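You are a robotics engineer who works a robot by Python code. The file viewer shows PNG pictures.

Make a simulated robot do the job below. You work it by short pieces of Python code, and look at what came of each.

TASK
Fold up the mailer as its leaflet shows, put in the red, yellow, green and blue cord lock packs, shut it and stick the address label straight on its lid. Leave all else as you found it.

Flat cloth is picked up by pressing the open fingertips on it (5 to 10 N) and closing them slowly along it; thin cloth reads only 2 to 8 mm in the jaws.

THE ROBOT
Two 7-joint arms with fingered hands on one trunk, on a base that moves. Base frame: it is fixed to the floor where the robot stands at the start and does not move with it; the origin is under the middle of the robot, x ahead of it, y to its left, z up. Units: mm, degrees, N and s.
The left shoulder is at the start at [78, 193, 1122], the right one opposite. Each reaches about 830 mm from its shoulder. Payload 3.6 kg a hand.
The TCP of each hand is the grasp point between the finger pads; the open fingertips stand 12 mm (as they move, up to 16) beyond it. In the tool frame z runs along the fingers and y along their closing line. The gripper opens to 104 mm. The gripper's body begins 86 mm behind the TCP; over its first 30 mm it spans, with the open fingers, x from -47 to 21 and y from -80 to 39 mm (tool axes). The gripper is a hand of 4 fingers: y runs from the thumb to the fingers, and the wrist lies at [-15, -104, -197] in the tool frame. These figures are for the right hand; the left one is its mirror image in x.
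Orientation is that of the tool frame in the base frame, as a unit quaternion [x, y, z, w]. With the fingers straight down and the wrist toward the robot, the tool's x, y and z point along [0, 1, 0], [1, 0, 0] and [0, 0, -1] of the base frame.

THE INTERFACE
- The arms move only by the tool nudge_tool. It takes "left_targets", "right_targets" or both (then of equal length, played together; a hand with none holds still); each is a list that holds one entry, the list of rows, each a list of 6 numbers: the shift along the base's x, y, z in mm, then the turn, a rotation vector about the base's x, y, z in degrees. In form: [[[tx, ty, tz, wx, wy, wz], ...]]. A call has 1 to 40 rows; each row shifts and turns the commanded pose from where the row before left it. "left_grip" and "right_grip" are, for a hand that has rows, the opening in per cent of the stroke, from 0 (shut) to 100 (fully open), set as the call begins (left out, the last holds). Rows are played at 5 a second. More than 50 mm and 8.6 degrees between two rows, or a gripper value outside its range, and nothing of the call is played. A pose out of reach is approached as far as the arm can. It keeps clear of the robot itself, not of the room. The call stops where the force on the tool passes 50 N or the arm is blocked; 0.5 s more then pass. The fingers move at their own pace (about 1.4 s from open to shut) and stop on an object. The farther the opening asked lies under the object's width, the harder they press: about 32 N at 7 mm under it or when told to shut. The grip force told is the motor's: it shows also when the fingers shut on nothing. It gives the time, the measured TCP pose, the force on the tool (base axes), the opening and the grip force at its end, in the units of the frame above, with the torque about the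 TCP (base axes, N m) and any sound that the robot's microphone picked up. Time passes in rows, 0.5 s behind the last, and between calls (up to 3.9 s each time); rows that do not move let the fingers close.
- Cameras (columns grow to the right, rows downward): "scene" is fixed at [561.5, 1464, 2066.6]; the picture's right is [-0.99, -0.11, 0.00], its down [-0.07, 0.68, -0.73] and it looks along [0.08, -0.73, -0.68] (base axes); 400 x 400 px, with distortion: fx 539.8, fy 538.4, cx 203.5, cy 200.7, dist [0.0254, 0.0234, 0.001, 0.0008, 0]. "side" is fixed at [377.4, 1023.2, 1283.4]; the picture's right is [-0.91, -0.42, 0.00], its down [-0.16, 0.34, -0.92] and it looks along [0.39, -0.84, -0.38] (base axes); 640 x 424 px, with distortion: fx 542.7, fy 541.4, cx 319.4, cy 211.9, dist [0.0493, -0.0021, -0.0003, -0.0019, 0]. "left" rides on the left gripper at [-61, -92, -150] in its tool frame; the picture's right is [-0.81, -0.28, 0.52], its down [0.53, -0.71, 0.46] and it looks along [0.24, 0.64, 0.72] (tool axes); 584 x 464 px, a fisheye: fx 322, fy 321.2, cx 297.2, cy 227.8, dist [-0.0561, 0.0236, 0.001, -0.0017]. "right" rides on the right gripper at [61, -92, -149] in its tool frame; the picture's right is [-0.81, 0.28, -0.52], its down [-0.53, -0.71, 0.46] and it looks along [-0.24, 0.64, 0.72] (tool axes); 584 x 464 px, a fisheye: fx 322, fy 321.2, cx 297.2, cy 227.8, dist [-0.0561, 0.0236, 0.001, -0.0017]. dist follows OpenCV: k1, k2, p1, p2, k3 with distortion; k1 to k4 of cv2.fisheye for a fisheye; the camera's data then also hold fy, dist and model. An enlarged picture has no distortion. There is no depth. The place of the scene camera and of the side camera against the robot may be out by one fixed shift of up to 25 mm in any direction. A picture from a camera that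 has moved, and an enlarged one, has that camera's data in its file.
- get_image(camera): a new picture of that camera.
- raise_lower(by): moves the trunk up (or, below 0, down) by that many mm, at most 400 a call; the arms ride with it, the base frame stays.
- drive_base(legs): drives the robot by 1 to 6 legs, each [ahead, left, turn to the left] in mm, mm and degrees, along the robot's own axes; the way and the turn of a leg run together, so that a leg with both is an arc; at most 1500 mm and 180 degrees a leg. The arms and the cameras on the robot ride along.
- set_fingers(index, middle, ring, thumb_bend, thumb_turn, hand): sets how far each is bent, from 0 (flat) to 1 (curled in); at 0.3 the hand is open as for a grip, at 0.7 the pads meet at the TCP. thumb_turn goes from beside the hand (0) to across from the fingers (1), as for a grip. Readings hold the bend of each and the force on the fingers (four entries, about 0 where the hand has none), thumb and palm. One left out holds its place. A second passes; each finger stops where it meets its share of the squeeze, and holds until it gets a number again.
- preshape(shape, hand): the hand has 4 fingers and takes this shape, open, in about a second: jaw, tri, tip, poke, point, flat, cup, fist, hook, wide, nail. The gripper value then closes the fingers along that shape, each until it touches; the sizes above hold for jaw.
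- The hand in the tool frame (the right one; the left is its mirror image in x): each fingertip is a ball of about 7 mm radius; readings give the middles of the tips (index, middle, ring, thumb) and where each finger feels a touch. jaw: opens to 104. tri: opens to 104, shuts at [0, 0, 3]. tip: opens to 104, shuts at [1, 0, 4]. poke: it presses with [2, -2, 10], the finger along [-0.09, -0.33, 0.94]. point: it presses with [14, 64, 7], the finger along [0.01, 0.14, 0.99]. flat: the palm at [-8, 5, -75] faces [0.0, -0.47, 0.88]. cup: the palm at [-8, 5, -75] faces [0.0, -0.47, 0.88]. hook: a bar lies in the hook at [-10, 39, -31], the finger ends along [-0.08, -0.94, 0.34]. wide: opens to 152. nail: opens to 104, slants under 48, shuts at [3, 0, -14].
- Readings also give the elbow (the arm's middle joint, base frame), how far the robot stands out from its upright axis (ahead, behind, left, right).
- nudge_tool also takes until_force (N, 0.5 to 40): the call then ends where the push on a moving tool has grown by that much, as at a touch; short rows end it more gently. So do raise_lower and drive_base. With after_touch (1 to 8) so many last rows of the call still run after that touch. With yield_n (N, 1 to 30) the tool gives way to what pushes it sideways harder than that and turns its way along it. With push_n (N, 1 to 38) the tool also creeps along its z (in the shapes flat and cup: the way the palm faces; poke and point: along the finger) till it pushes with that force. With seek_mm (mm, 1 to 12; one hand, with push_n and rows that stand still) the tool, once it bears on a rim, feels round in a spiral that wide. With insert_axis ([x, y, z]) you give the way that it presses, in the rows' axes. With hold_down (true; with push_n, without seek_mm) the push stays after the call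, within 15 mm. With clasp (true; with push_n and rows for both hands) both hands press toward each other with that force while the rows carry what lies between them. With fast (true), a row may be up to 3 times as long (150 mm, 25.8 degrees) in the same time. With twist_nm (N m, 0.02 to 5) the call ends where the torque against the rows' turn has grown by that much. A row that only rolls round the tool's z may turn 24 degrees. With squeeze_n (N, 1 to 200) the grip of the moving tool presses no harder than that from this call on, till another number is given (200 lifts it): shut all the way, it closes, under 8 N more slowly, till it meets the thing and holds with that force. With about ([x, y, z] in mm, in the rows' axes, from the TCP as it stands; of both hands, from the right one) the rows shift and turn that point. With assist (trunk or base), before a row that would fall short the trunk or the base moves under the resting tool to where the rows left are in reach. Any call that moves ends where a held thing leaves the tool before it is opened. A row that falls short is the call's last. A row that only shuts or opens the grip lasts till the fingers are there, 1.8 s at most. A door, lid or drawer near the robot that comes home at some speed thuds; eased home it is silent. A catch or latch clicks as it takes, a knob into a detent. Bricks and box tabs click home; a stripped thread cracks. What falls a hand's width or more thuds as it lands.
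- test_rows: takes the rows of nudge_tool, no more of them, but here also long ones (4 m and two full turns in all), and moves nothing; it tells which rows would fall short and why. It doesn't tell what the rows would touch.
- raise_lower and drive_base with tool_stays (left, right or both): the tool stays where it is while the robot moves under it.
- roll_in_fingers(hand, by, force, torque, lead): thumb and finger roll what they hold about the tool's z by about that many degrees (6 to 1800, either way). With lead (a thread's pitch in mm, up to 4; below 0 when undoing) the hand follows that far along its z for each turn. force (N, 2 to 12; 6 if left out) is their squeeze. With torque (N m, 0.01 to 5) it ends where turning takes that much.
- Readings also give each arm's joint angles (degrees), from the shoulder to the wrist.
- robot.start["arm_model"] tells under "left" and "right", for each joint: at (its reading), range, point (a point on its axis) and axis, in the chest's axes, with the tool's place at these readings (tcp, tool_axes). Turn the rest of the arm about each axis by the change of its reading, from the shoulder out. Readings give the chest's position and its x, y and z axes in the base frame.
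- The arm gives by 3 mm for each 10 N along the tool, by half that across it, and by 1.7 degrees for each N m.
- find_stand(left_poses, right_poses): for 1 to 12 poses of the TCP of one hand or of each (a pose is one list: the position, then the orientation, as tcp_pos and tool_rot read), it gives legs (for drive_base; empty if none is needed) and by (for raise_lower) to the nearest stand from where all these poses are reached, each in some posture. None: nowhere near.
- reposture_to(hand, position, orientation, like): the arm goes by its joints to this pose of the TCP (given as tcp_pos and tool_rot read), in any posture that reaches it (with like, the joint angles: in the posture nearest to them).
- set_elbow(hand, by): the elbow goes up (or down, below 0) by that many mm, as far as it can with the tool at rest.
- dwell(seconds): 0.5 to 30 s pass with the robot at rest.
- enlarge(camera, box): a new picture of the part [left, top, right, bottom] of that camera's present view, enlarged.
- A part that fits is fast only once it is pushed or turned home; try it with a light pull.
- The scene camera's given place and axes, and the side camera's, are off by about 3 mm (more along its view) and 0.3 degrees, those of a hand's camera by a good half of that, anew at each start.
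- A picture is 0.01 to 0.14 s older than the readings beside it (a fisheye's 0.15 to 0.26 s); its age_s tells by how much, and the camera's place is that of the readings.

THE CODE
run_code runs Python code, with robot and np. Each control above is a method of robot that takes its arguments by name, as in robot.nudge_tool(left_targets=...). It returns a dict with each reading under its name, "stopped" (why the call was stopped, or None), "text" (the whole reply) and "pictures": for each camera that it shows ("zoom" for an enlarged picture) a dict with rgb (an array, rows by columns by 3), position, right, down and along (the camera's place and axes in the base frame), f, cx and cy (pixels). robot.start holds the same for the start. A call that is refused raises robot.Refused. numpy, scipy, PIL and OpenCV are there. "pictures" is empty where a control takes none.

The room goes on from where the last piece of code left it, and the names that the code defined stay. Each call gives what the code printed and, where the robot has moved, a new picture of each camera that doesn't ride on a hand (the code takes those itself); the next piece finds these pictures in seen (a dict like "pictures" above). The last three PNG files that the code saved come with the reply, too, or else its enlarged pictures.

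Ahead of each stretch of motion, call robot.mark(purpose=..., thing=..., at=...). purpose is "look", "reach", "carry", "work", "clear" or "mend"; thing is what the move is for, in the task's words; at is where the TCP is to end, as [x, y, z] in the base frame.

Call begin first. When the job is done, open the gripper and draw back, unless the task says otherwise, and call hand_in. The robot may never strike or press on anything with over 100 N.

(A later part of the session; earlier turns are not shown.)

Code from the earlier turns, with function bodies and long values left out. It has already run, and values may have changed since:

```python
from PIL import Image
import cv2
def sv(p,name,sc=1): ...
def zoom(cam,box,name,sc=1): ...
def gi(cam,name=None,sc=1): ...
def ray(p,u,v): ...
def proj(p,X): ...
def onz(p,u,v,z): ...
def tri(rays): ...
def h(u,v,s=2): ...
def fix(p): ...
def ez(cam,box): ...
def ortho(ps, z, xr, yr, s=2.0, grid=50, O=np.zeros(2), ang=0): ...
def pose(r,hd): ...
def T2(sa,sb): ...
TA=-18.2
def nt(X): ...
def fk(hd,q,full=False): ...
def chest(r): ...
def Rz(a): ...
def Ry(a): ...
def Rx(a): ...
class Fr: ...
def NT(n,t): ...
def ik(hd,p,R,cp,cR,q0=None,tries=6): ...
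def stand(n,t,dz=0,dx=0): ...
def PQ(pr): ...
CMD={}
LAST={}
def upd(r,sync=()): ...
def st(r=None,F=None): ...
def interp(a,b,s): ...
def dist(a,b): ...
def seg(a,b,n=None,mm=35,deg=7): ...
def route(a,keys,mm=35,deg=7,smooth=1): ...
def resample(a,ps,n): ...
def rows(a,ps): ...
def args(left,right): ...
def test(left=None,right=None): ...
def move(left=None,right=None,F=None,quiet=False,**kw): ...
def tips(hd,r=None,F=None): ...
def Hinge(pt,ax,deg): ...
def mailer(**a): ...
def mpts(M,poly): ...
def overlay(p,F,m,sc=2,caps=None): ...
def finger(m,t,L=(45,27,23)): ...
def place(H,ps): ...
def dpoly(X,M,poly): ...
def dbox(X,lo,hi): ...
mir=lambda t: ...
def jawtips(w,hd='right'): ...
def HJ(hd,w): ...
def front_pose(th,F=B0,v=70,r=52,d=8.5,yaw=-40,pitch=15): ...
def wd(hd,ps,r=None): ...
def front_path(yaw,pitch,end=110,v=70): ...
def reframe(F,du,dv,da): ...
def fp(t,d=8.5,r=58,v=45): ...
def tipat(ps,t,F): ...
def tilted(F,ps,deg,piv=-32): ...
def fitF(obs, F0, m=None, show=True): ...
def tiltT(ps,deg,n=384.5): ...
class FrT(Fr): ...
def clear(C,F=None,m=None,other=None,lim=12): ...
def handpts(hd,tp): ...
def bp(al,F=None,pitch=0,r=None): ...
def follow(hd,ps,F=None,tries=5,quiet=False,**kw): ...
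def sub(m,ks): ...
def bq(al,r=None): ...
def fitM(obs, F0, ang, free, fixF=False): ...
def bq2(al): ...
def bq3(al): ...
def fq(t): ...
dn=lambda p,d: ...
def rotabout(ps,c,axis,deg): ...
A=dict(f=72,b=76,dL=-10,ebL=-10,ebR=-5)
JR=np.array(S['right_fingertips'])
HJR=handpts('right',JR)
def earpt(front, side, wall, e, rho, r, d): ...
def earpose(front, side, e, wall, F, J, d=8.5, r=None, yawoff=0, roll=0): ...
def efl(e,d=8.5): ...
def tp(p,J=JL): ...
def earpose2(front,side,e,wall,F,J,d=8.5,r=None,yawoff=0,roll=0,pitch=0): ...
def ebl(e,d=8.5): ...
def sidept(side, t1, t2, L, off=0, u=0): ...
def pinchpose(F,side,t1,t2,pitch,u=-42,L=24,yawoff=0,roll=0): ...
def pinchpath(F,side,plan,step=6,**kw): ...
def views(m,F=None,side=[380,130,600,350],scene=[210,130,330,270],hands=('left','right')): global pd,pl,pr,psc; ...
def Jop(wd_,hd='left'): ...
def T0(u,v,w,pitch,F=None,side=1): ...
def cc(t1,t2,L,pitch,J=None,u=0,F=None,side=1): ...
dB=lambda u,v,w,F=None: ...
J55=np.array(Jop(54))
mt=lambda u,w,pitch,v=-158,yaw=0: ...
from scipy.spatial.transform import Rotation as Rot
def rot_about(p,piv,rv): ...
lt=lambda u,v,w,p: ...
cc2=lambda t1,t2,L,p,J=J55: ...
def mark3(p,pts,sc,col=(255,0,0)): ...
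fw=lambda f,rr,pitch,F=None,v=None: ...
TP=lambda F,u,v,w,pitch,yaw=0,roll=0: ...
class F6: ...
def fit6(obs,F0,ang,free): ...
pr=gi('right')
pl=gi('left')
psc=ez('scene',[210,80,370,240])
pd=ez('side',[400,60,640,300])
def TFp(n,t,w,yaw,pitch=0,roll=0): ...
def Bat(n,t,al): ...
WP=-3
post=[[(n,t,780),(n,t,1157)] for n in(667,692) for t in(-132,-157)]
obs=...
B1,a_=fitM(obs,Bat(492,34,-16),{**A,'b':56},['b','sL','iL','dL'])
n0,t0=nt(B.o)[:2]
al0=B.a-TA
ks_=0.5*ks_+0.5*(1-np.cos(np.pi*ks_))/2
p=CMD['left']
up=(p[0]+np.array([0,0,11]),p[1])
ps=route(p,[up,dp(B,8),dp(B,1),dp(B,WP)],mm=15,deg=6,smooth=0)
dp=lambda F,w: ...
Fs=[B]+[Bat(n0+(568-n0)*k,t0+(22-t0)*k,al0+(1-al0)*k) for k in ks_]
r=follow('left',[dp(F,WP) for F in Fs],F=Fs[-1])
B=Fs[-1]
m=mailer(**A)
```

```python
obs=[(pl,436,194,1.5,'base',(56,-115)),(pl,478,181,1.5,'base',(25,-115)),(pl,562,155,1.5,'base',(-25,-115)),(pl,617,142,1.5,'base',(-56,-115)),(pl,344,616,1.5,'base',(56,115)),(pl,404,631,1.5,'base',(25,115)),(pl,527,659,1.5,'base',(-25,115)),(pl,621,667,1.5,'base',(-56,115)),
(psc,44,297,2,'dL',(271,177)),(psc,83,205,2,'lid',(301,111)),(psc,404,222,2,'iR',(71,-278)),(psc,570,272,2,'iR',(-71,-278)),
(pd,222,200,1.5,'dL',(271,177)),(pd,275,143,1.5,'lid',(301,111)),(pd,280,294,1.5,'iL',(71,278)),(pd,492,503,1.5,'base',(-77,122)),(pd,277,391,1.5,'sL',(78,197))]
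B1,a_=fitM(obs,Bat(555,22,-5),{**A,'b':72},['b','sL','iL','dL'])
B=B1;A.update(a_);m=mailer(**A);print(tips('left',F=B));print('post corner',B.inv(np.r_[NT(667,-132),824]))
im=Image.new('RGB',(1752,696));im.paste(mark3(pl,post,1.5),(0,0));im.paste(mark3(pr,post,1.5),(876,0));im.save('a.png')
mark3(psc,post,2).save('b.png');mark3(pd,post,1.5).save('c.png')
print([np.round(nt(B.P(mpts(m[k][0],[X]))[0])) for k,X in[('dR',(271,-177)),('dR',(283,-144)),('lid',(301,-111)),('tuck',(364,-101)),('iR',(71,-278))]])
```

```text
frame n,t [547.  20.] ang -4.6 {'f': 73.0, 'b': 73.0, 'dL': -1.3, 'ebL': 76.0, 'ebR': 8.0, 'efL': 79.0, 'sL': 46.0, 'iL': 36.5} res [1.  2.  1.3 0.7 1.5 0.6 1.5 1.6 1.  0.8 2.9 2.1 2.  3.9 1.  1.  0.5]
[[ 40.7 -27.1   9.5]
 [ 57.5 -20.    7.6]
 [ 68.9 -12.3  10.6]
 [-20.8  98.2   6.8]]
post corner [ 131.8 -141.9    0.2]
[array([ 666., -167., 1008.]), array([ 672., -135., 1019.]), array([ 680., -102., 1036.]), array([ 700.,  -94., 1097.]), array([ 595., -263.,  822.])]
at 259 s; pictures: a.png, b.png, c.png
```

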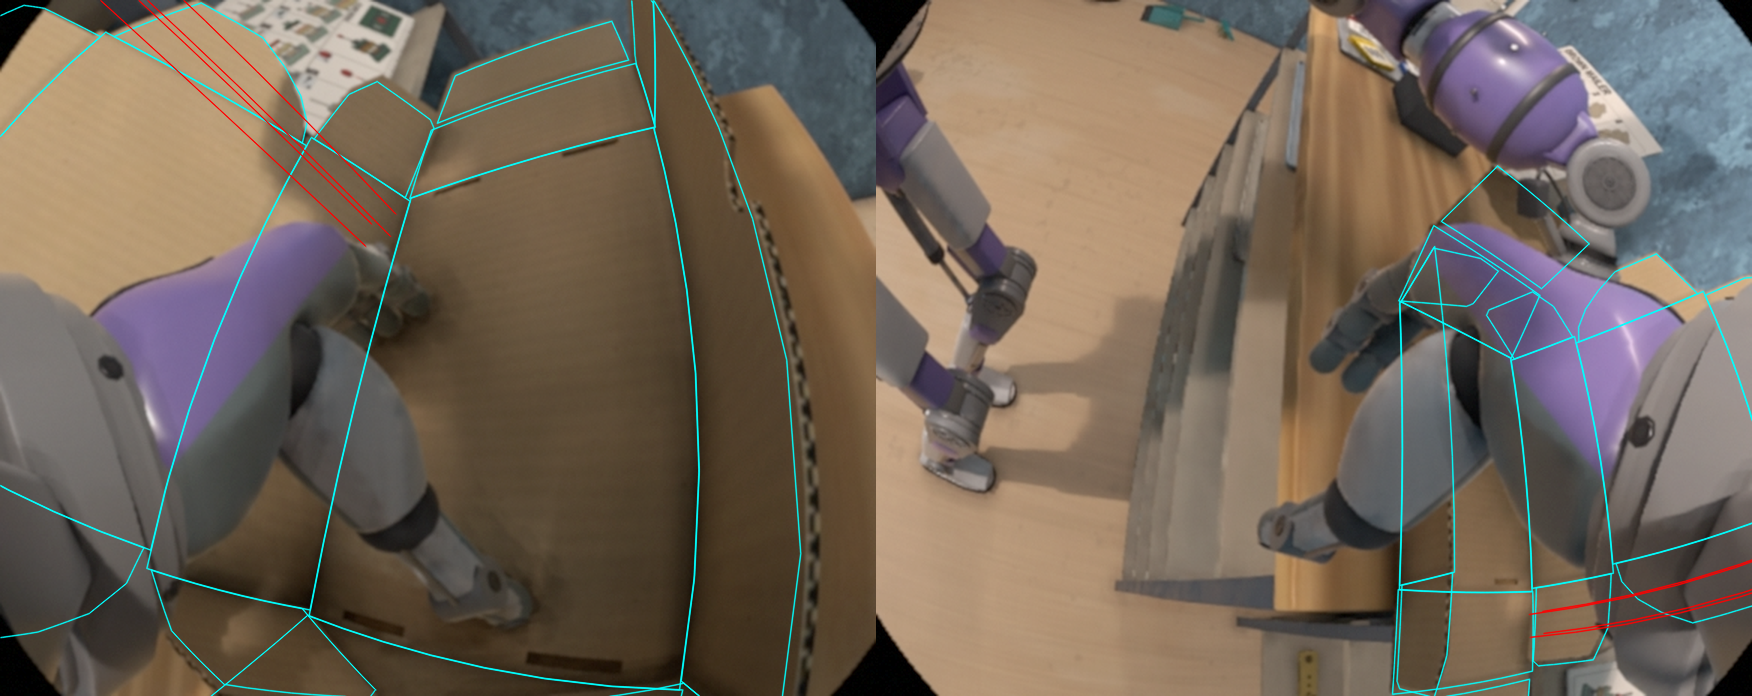

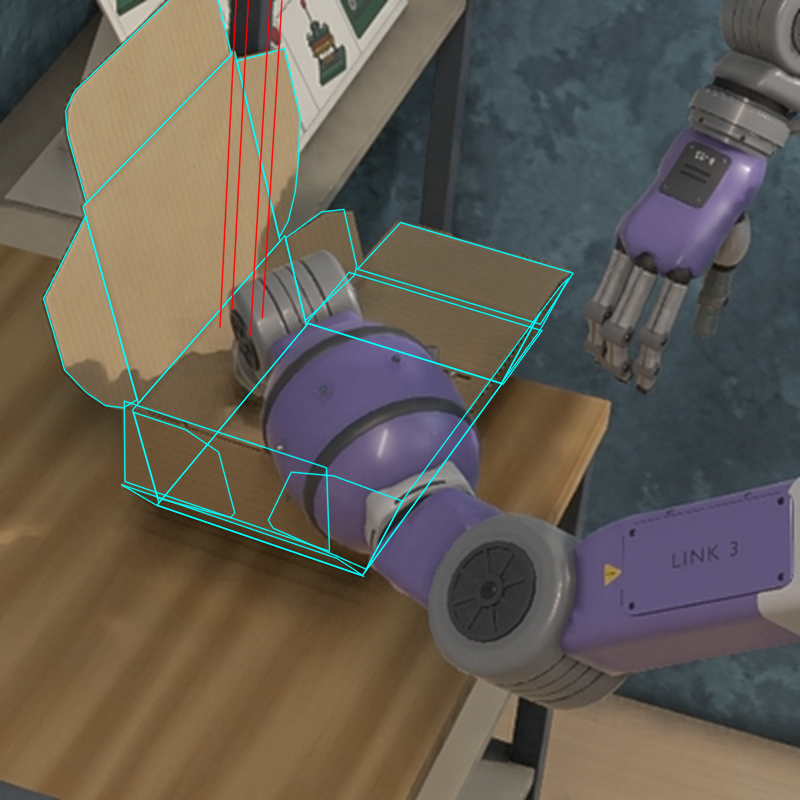

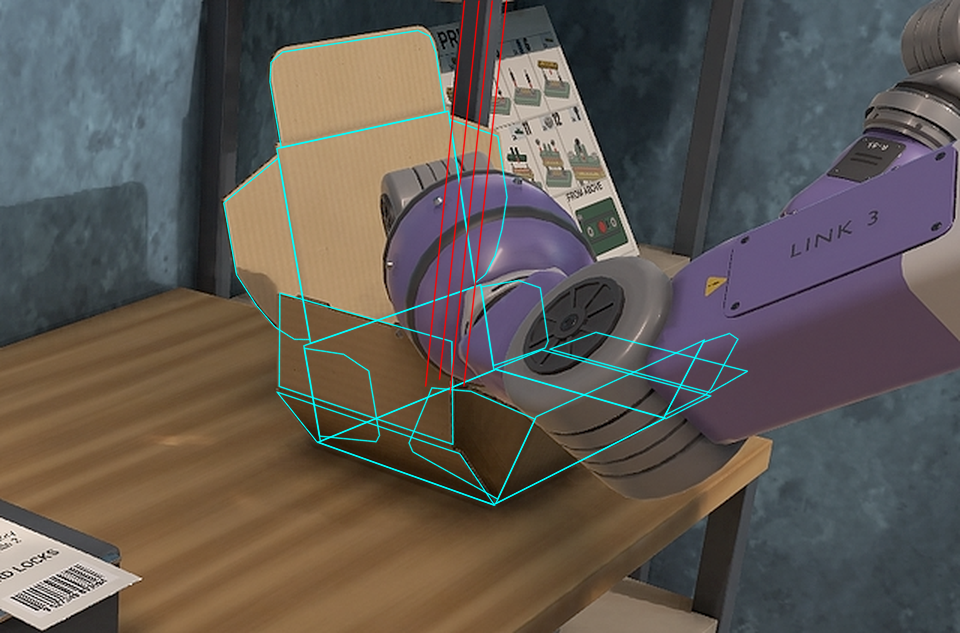

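```python
B2=reframe(B,47,0,1.5);print(nt(B2.o),B2.a-TA,B2.inv(np.r_[NT(673.5,-132),824]))
def carryp(p,F0,F1):
    Q=Rot.from_euler('z',F1.a-F0.a,degrees=True);return (F1.P([F0.inv(p[0])])[0],Q*p[1])
pushL=seg(CMD['left'],carryp(CMD['left'],B,B2),6);print(wd('left',pushL))
print(robot.test_rows(**args(pushL,None)[0])['text'][:100])
m2=mailer(**{**A,'b':87,'f':88});HL=place(handpts('left',LAST['r']['left_fingertips']),pushL[-1])
print(clear(HL,B2,sub(m2,['back','lid','dL','front']),lim=12))
VR=-82
hf=lambda u,w,pitch,F=None,yaw=6:(F or B2).pose((u,VR-11,w),yaw,pitch,0,tip=JR[1])
fin=hf(8,0,-25)
print(tp(fin,JR) ,np.round(B2.inv(fin[0]+fin[1].apply(JR))),np.round(nt(fin[0]+fin[1].apply(JR[2]))))
inR=route(CMD['right'],[TFp(430,-50,112,40,-8),hf(-22,95,-16),hf(-22,22,-23),hf(8,14,-24),fin],mm=30,deg=8)
mA=mailer(**{**A,'b':87})
for q in inR:print(np.round(B2.inv(q[0])),wd('right',[q]),clear(place(HJR,q),B2,mA,HL,lim=8))
print(robot.test_rows(**args(None,inR)[0])['text'][:200])
```

```text
[593.9  16.2 823.8] -3.096240367936911 [  87.5 -143.7    0.2]
[551, 558, 564, 571, 577, 584]
every row is in reach
left fingertips at the last pose, as now bent (base frame): [[601.0, -210.0, 8
['table:middleD -5', 'back:ringM -4', 'lid:ringP 11']
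[[55.0, -76.0, 1.0], [61.0, -110.0, 4.0], [-50.0, -96.0, 53.0]] [[   6.  -76.    1.]
 [   8.  -93.    0.]
 [  12. -110.    4.]
 [ -99.  -93.   53.]] [599. -94. 828.]
[-236.  -71.  106.] [298] []
[-217.  -72.  107.] [306] []
[-198.  -73.  109.] [314] []
[-179.  -74.  110.] [324] []
[-161.  -75.  112.] [336] []
[-144.  -78.  113.] [348] []
[-127.  -80.  114.] [362] []
[-111.  -83.  114.] [377] []
[-95. -86. 115.] [394] []
[-82. -87. 110.] [410] []
[-77. -88.  94.] [424] []
[-76. -88.  72.] [436] []
[-72. -88.  54.] [451] []
[-60. -88.  46.] [468] ['front:thumbD 2']
[-49. -88.  40.] [483] ['table:middleD 7', 'base:middleD 4', 'front:thumbD -9']
[-44. -88.  29.] [492] ['table:middleD -4', 'base:middleD -7', 'front:thumbD -9', 'sR:ringD 5']
every row is in reach
right fingertips at the last pose, as now bent (base frame): [[528.0, -238.0, 832.0], [523.0, -254.0, 832.0], [521.0, -270.0, 836.0], [460.0, -225.0, 866.0]]
at 259 s; pictures: scene, side
```

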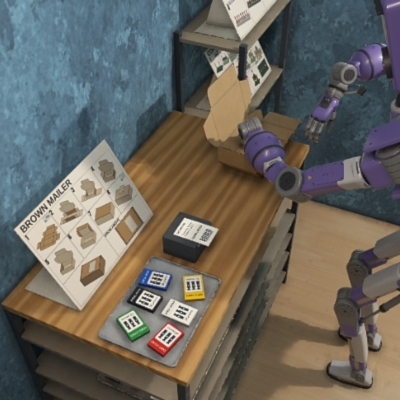

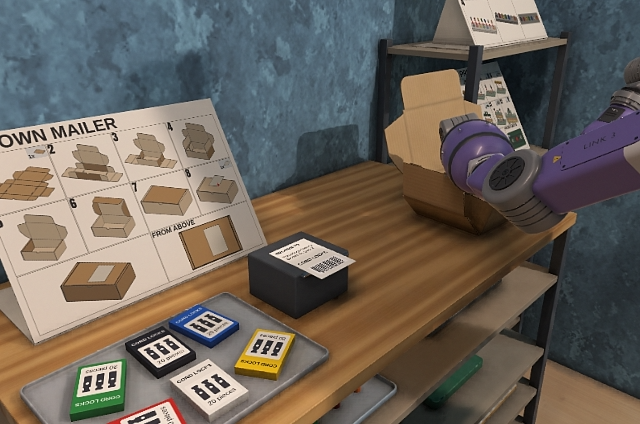

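```python
VR=-75
inR=route(CMD['right'],[TFp(430,-48,112,40,-8),hf(-22,95,-16)],mm=30,deg=8)
pl_=seg(CMD['left'],pushL[-1],len(inR))
robot.mark(purpose='carry',thing='mailer',at=list(map(float,pl_[-1][0])))
r=move(left=pl_,right=inR,right_grip=100,F=B2)
B=B2;A['b']=87;m=mailer(**A)
views(m,side=[380,60,600,280],scene=[190,70,330,220])
```

```text
["left joints allow a turn about the tool's z of: [10.0, -90.0]", "right joints allow a turn about the tool's z of: [140.0, -120.0]"]
stopped: None | t 262.0 | sound None
left pos [15.5 36.2  3.1] err [-0.4 -1.   6.1] rot err [-1.2 -0.3 -1.2] F [-3.9 -0.8  9.8] w 124.1 wide
    q [86.6, -3.5, -59.0, 42.0, 66.7, -53.9, -33.0] ff [0.1, 7.6, 6.4, 0.0, 2.2, 0.0]
right pos [-79.5 -81.4 115.7] err [-1.3  0.3 -0.1] rot err [-0.   0.  -0.5] F [ 0.6 -0.5  0. ] w 103.6 jaw
    q [91.7, 55.3, -64.9, 106.1, 63.5, -83.0, 44.2] ff [0.1, 0.1, 0.0, 0.2, 0.0, 0.1]
at 262 s; pictures: scene, side, a.png, b.png, c.png
```

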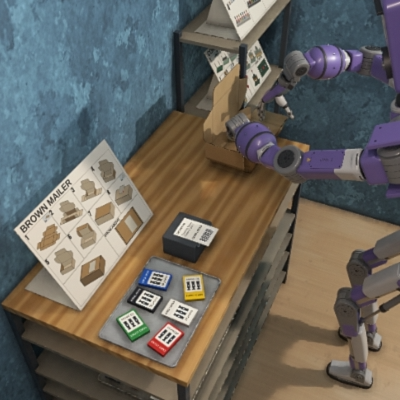

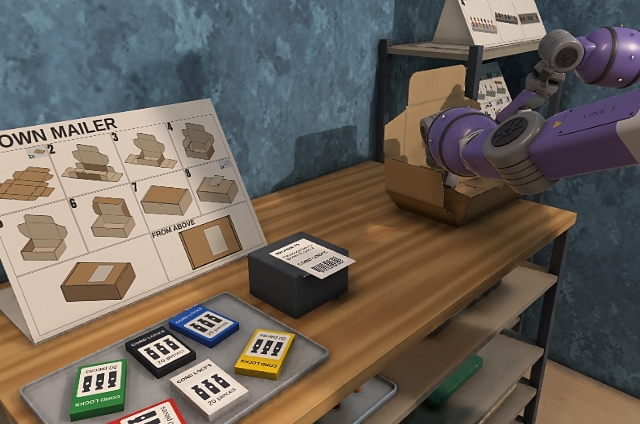

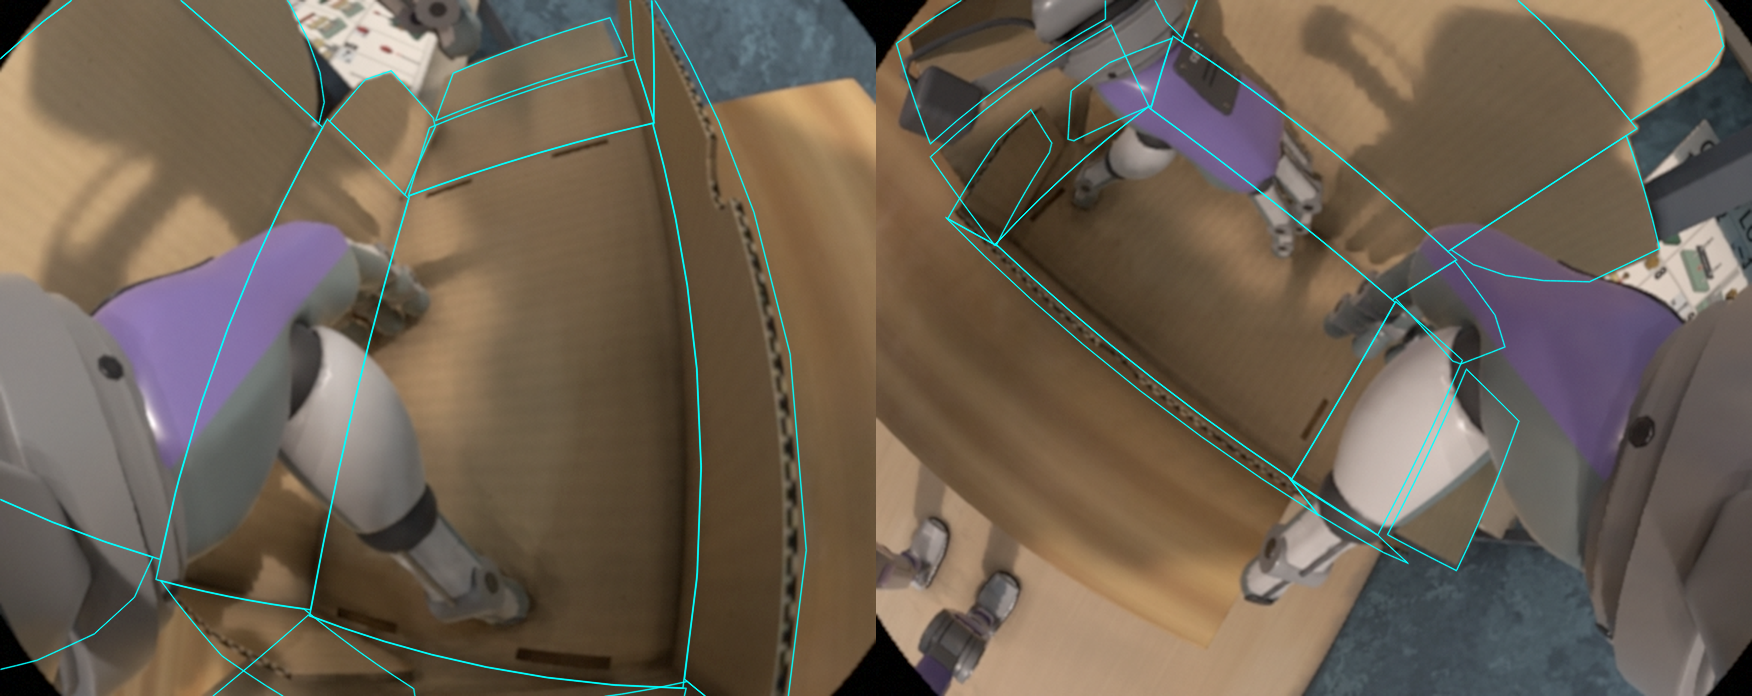

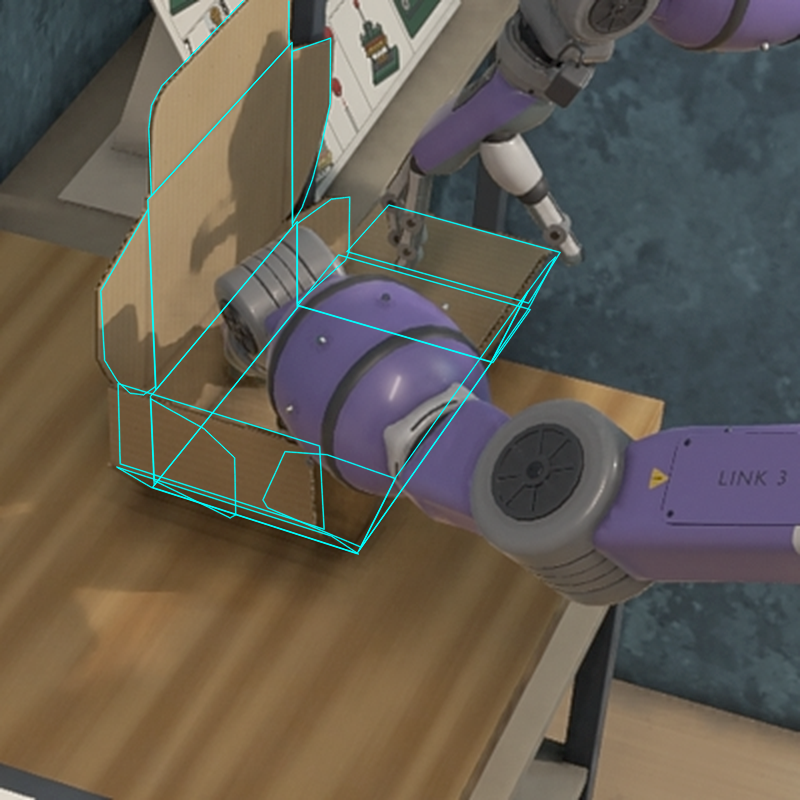

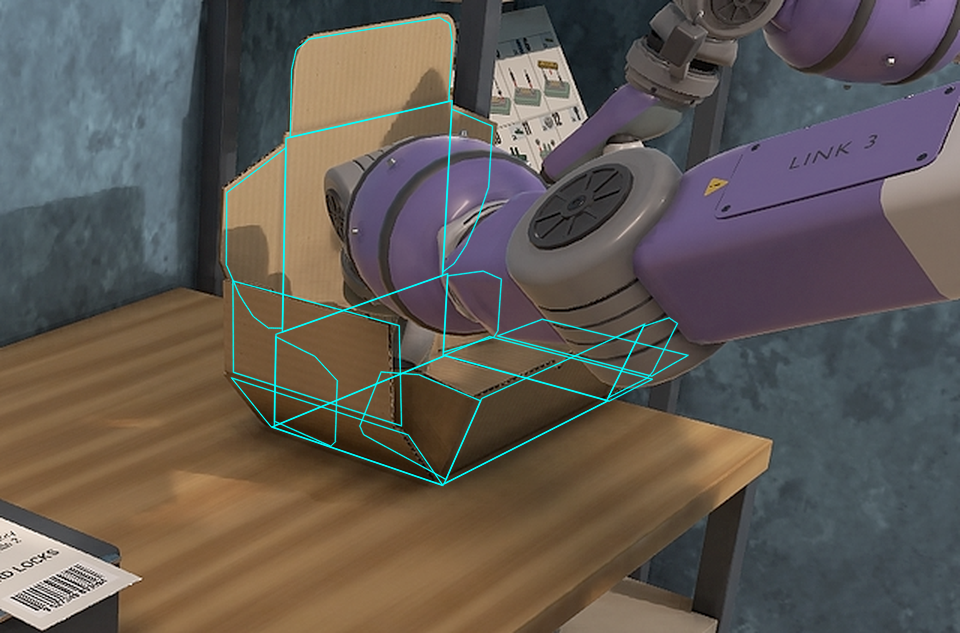

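```python
obs=[(pl,427,196,1.5,'base',(56,-115)),(pl,471,182,1.5,'base',(25,-115)),(pl,553,155,1.5,'base',(-25,-115)),(pl,607,143,1.5,'base',(-56,-115)),(pl,338,613,1.5,'base',(56,115)),(pl,396,628,1.5,'base',(25,115)),(pl,517,655,1.5,'base',(-25,115)),(pl,610,663,1.5,'base',(-56,115)),
(pr,450,401,1.5,'base',(-25,-115)),(pr,426,438,1.5,'base',(-56,-115)),(pr,186,190,1.5,'base',(-25,115)),(pr,155,219,1.5,'base',(-56,115)),(pr,784,252,1.5,'dR',(271,-177)),
(psc,96,287,2,'dL',(271,177)),(psc,111,386,2,'iL',(71,278)),(pd,221,187,1.5,'dL',(271,177)),(pd,285,134,1.5,'lid',(301,111)),(pd,226,279,1.5,'iL',(71,278)),(pd,438,485,1.5,'base',(-77,122)),(pd,224,374,1.5,'sL',(78,197)),(pd,475,398,1.5,'front',(-152,119))]
B1,a_=fitM(obs,B,A,['f','b','sL','iL','dL']);B=B1;B2=B;A.update(a_)
hf=lambda u,w,pitch,yaw=6:B.pose((u,VR-11,w),yaw,pitch,0,tip=JR[1])
ps=route(CMD['right'],[hf(-22,45,-21),hf(-18,20,-24),hf(4,15,-25)],mm=14,deg=4)+[hf(4,7,-25),hf(4,2,-25),hf(4,-1,-25)]
HL=place(handpts('left',LAST['r']['left_fingertips']),pose(LAST['r'],'left'));m=mailer(**A)
print([clear(place(HJR,q),B,m,HL,lim=5) for q in ps])
robot.mark(purpose='work',thing='mailer front wall',at=list(map(float,ps[-1][0])))
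r=follow('right',ps,F=B);print(tips('right',F=B),r.get('right_touch'))
A['f']=88;m=mailer(**A)
views(m,side=[380,60,600,280],scene=[190,70,330,220])
```

```text
frame n,t [598.7  16.2] ang -3.0 {'f': 72.6, 'b': 88.6, 'dL': -5.8, 'ebL': 76.0, 'ebR': 8.0, 'efL': 79.0, 'sL': 46.2, 'iL': 34.5} res [0.7 1.3 0.6 0.9 1.2 0.8 1.3 1.7 0.5 0.8 1.3 2.5 2.3 1.6 1.8 2.9 3.1 0.9 2.4 2.1 1. ]
[[], [], [], [], [], [], ['front:thumbD 2'], ['front:thumbD -6'], ['table:middleD 3', 'base:middleD 0', 'front:thumbD -10', 'OTHER:indexM 40'], ['table:middleD -2', 'base:middleD -5', 'front:thumbD -8', 'OTHER:indexM 39'], ['table:middleD -5', 'base:middleD -8', 'front:thumbD -7', 'OTHER:indexM 39']]
stopped: None | t 264.7 | sound None
left pos [10.3 36.2  3. ] err [-0.7 -0.7  6. ] rot err [-1.  -0.3 -1. ] F [-2.8 -2.   8.1] w 124.5 wide
    q [86.9, -3.5, -59.0, 42.0, 66.6, -54.1, -32.7] ff [0.1, 6.7, 0.9, 0.0, 1.7, 0.2]
right pos [-49.4 -81.   35.7] err [-1.1  0.2  7.5] rot err [ 0.   0.1 -0.4] F [-3.7 -0.7 15.8] w 103.1 jaw
    q [90.2, 43.8, -69.8, 82.5, 65.1, -79.1, 33.4] ff [0.0, 3.4, 0.0, 0.0, 11.7, 0.0]
[[   1.2  -70.     8.6]
 [   0.9  -87.2    8.5]
 [   7.4 -102.1   10.5]
 [-108.3  -86.7   63.6]] [None, [-7.8, 59.9, 12.2], None, [1.0, -53.2, -14.2]]
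at 265 s; pictures: scene, side, a.png, b.png, c.png
```

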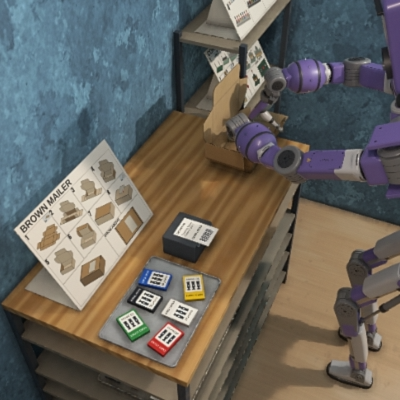

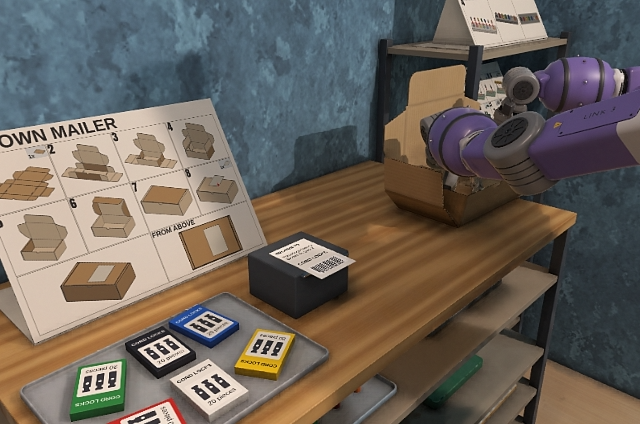

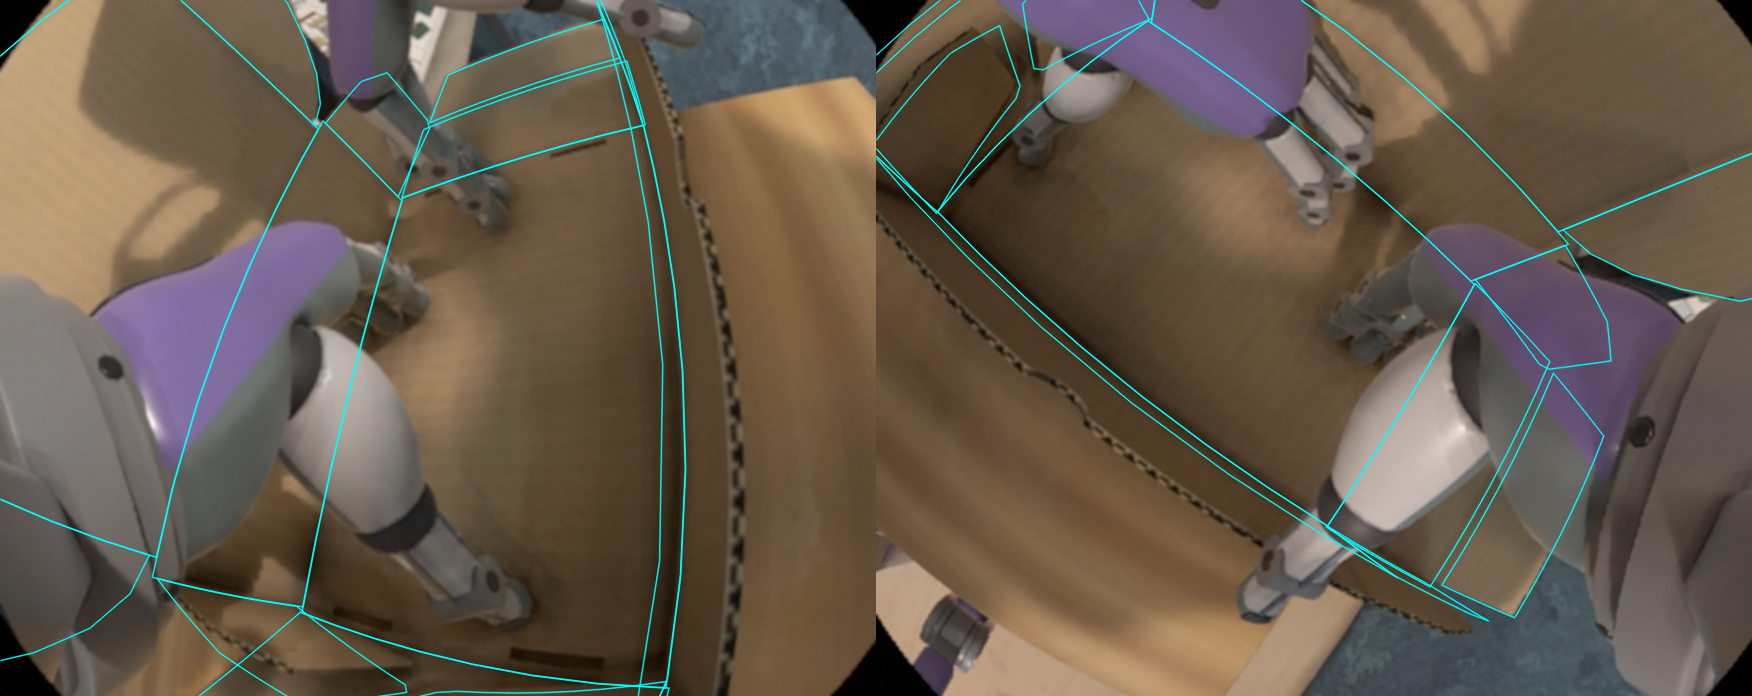

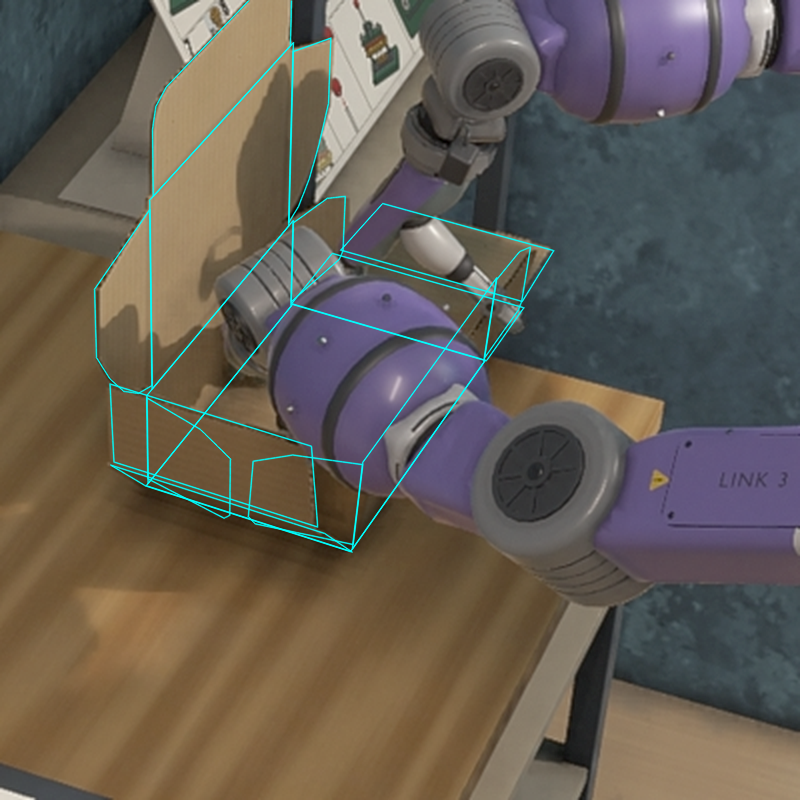

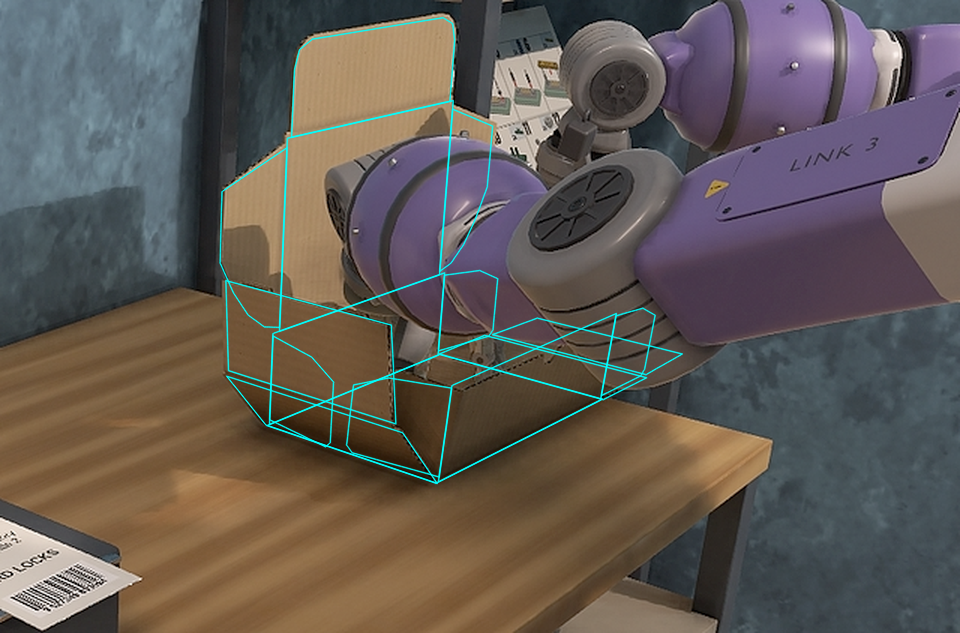

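```python
ps=seg(CMD['right'],hf(11.5,-1,-25),3)
r=follow('right',ps,F=B);print(tips('right',F=B),r.get('right_touch'))
pl=gi('left');pr=gi('right');pd=ez('side',[440,170,540,250])
def multi(p,fs,sc,key='f',keys=['front']):
    im=np.array(overlay(p,B,None,sc))
    for f_,col in zip(fs,[(255,0,0),(0,255,0),(0,255,255),(255,255,0)]):
        for k,(M,poly) in sub(mailer(**{**A,key:f_}),keys).items():
            X=B.P(mpts(M,poly));X=np.vstack([X,X[:1]]);X=np.vstack([np.linspace(X[i],X[i+1],12) for i in range(len(X)-1)])
            uv=(proj(p,X)+.5)*sc-.5;cv2.polylines(im,[np.round(uv*8).astype(np.int32)],False,col,1,cv2.LINE_AA,3)
    return Image.fromarray(im)
multi(pr,[80,85,90],1.5).save('a.png');multi(pl,[80,85,90],1.5).save('b.png');multi(pd,[80,85,90],1.5).save('c.png')
```

```text
stopped: None | t 265.8 | sound None
left pos [10.3 36.4  3.3] err [-0.7 -0.5  6.3] rot err [-1.1 -0.2 -0.8] F [-2.1 -0.6  9.4] w 123.9 wide
    q [86.8, -3.5, -59.0, 42.1, 66.6, -54.0, -32.6] ff [0.1, 7.4, 0.1, 0.0, 1.4, 0.1]
right pos [-43.4 -79.8  37.9] err [-2.1  1.8  9.7] rot err [ 0.4  0.8 -0.2] F [-3.4 -0.4 19.9] w 99.4 jaw
    q [91.0, 42.3, -69.6, 79.4, 66.0, -79.8, 31.6] ff [0.0, 0.4, 0.0, 0.0, 19.0, 0.1]
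[[   6.8  -68.5   10.1]
 [  10.4  -83.6    7.8]
 [  13.1 -100.7   11.8]
 [ -97.6  -84.3   63.1]] [None, [-9.1, 64.3, 11.3], None, [1.3, -49.9, -14.8]]
at 266 s; pictures: scene, side, a.png, b.png, c.png
```

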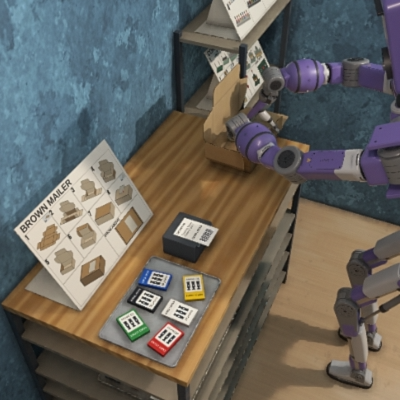

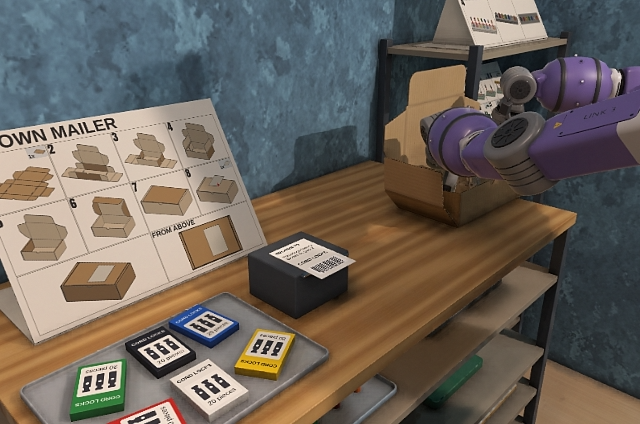

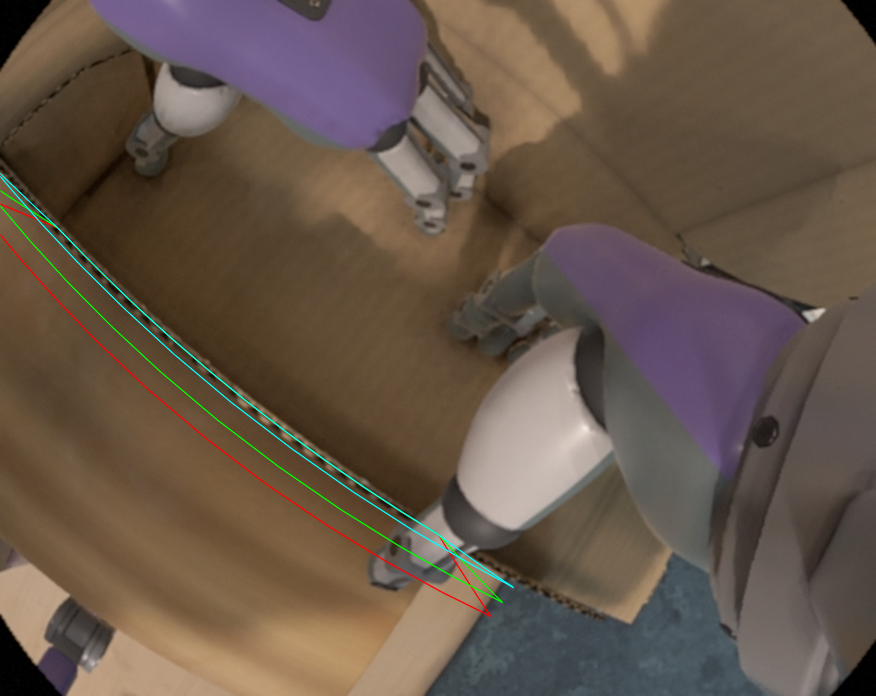

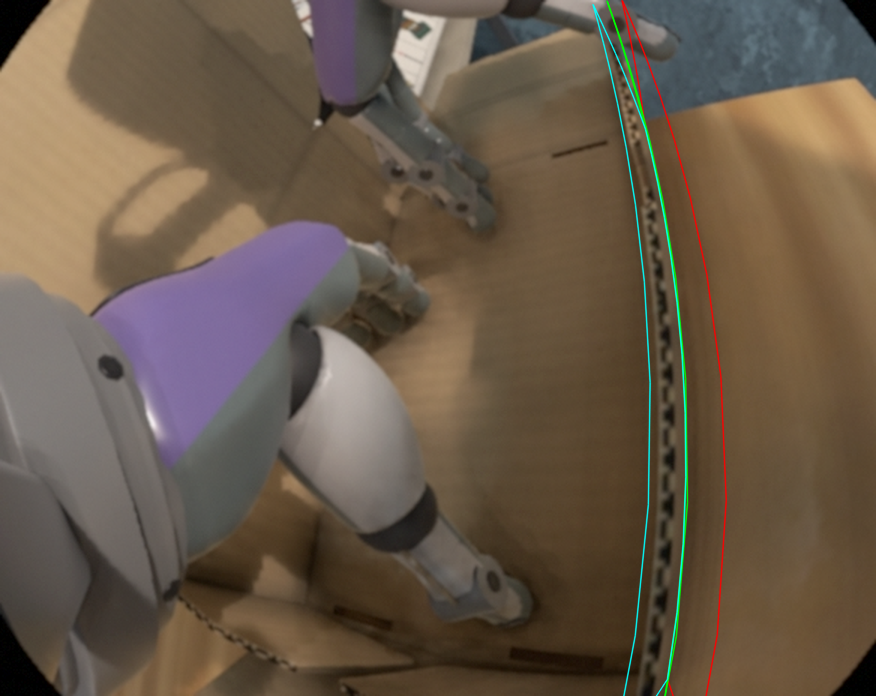

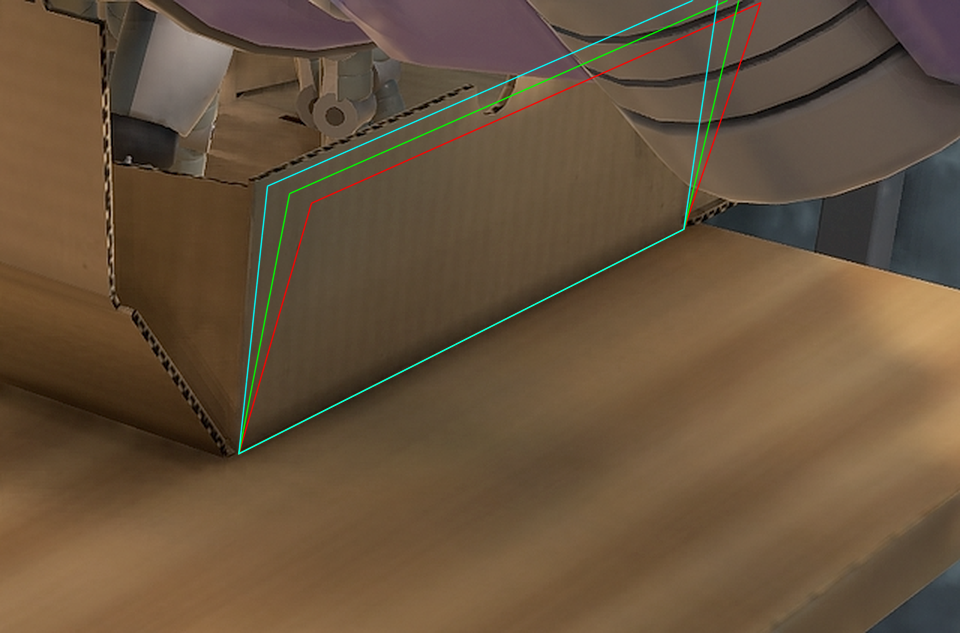

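```python
A.update(f=89)
U=-8
lt=lambda u,v,w,p,yaw=-90:B.pose((u,v,w),yaw,p,0,tip=J55[1])
cc2=lambda t1,t2,L,p,yaw=-90,J=J55:B.pose(sidept(1,t1,t2,L,8.5,U),yaw,p,0,tip=J[1])
p=CMD['left']
keys=[(p[0]+dB(-4,0,22),p[1]),lt(5,10,110,0,-68),lt(-5,70,168,0,-72),lt(-10,165,174,2,-76),lt(U,208,160,14,-78),lt(U,218,130,26,-80)]
go=route(p,keys,mm=38,deg=7)
seq=[(50,38,60,29,-82),(64,45,59,30,-85),(79,54,57,30,-88),(88,66,55,29,-90),(90,80,53,27),(90,94,51,24),(90,108,51,21),(90,122,53,18)]
roll=route(go[-1],[cc2(*x) for x in seq],mm=22,deg=7)
m=mailer(**A);HR=place(handpts('right',LAST['r']['right_fingertips']),pose(LAST['r'],'right'))
H55=handpts('left',J55);HWL=handpts('left',LAST['r']['left_fingertips'])
for i,q in enumerate(go):print(tp(q,J55[[1,1,0,3]]),wd('left',[q]),clear(place(HWL if i<3 else H55,q),B,m,HR,lim=12))
for q in roll:print(tp(q,J55[[1,1,0,3]]),wd('left',[q]),clear(place(H55,q),B,sub(m,['lid','dL','front','back','tuck']),HR,lim=20))
print(len(go),len(roll),robot.test_rows(**args(go+roll,None)[0])['text'][:200])
```

```text
[[32.0, 13.0, 17.0], [17.0, 5.0, 17.0], [-12.0, 68.0, 18.0]] [573] ['back:ringM 5', 'lid:ringP 9', 'OTHER:indexD 33']
[[24.0, 12.0, 47.0], [9.0, 4.0, 47.0], [-18.0, 69.0, 47.0]] [562] ['OTHER:indexD 25']
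[[15.0, 11.0, 78.0], [-1.0, 4.0, 78.0], [-25.0, 69.0, 79.0]] [552] ['OTHER:middleM 19']
[[7.0, 15.0, 107.0], [-9.0, 9.0, 107.0], [-31.0, 75.0, 108.0]] [543] ['OTHER:palm 30']
[[2.0, 30.0, 129.0], [-14.0, 24.0, 129.0], [-34.0, 91.0, 130.0]] [535] ['OTHER:palm 34']
[[-2.0, 50.0, 149.0], [-18.0, 44.0, 149.0], [-36.0, 112.0, 149.0]] [528] []
[[-5.0, 73.0, 164.0], [-21.0, 68.0, 164.0], [-37.0, 135.0, 164.0]] [522] []
[[-7.0, 102.0, 170.0], [-23.0, 97.0, 170.0], [-38.0, 165.0, 170.0]] [517] []
[[-8.0, 133.0, 172.0], [-25.0, 129.0, 172.0], [-38.0, 197.0, 171.0]] [514] []
[[-9.0, 162.0, 172.0], [-26.0, 158.0, 172.0], [-38.0, 227.0, 168.0]] [513] []
[[-9.0, 186.0, 167.0], [-26.0, 182.0, 167.0], [-36.0, 251.0, 158.0]] [514] []
[[-8.0, 204.0, 158.0], [-25.0, 200.0, 158.0], [-34.0, 267.0, 142.0]] [519] []
[[-8.0, 213.0, 145.0], [-25.0, 210.0, 145.0], [-32.0, 275.0, 122.0]] [527] []
[[-8.0, 218.0, 130.0], [-25.0, 215.0, 130.0], [-30.0, 278.0, 100.0]] [538] []
[[-8.0, 201.0, 126.0], [-25.0, 198.0, 126.0], [-29.0, 260.0, 95.0]] [541] []
[[-8.0, 183.0, 124.0], [-25.0, 180.0, 124.0], [-28.0, 242.0, 92.0]] [544] []
[[-8.0, 164.0, 127.0], [-25.0, 162.0, 127.0], [-26.0, 223.0, 93.0]] [546] []
[[-8.0, 144.0, 130.0], [-25.0, 142.0, 130.0], [-25.0, 203.0, 96.0]] [549] []
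[[-8.0, 123.0, 129.0], [-25.0, 122.0, 129.0], [-23.0, 182.0, 95.0]] [554] []
[[-8.0, 104.0, 125.0], [-25.0, 103.0, 125.0], [-22.0, 164.0, 91.0]] [559] []
[[-8.0, 89.0, 119.0], [-25.0, 88.0, 119.0], [-21.0, 149.0, 85.0]] [565] []
[[-8.0, 76.0, 109.0], [-25.0, 76.0, 109.0], [-20.0, 138.0, 77.0]] [569] []
[[-8.0, 69.0, 97.0], [-25.0, 69.0, 97.0], [-20.0, 131.0, 66.0]] [572] []
[[-8.0, 66.0, 83.0], [-25.0, 66.0, 83.0], [-20.0, 129.0, 56.0]] [574] []
[[-8.0, 66.0, 70.0], [-25.0, 66.0, 70.0], [-20.0, 130.0, 46.0]] [575] []
[[-8.0, 66.0, 56.0], [-25.0, 66.0, 56.0], [-20.0, 133.0, 35.0]] [577] []
14 12 every row is in reach
left fingertips at the last pose, as now bent (base frame): [[563.0, -129.0, 897.0], [578.0, -136.0, 896.0], [594.0, -141.0, 900.0], [617.0, -8.0, 855.0]]
at 266 s; pictures: scene, side
```

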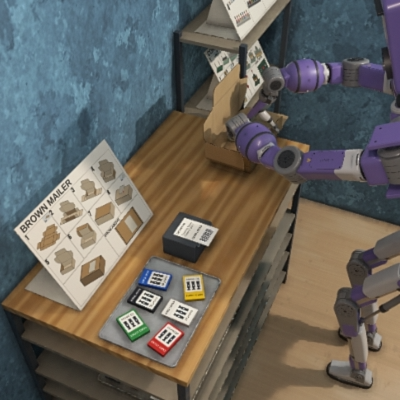

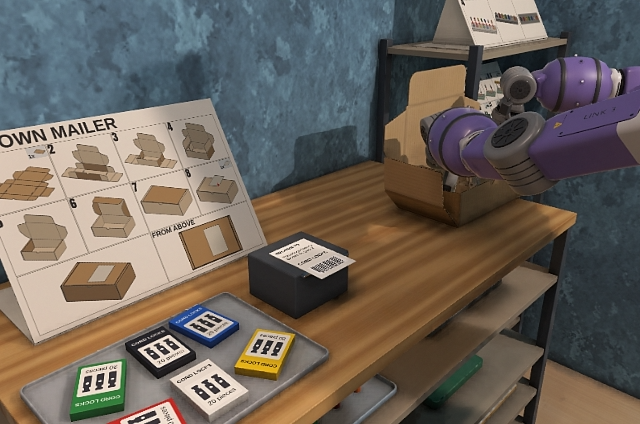

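```python
pR=CMD['right'];pR2=(pR[0]+dB(-2,0,1),pR[1])
robot.mark(purpose='reach',thing='mailer left inner side wall',at=list(map(float,go[-1][0])))
r=move(left=[(p[0]+dB(-1,0,12),p[1]),go[1]],right=[pR2,pR2],F=B,quiet=True)
r=follow('left',go[2:],F=B,left_grip=36);print(r['left_fingertips'])
views(mailer(**A),side=[380,60,600,280],scene=[190,70,330,220])
```

```text
stopped: None | t 270.6 | sound None
left pos [-23.9 246.5 116.9] err [ 0.5 -1.6 -1.8] rot err [-0.4  0.1 -0.4] F [-0.6 -0.3  0. ] w 55.7 wide
    q [78.4, 29.7, -37.0, 63.7, 106.0, -75.8, -71.2] ff [0.0, 0.0, 0.1, 0.0, 0.0, 0.0]
right pos [-41.2 -80.3  34.2] err [ 1.7 -0.2  5. ] rot err [-0.4 -1.  -0.5] F [ 0.   1.1 12.3] w 93.8 jaw
    q [90.1, 43.4, -69.7, 81.6, 64.3, -78.0, 33.0] ff [0.0, 11.0, 0.1, 0.0, 1.0, 0.1]
[[-5.8, 35.1, 3.8], [10.5, 33.7, 4.3], [27.8, 34.9, 0.7], [-0.6, -35.1, 3.0]]
at 273 s; pictures: scene, side, a.png, b.png, c.png
```

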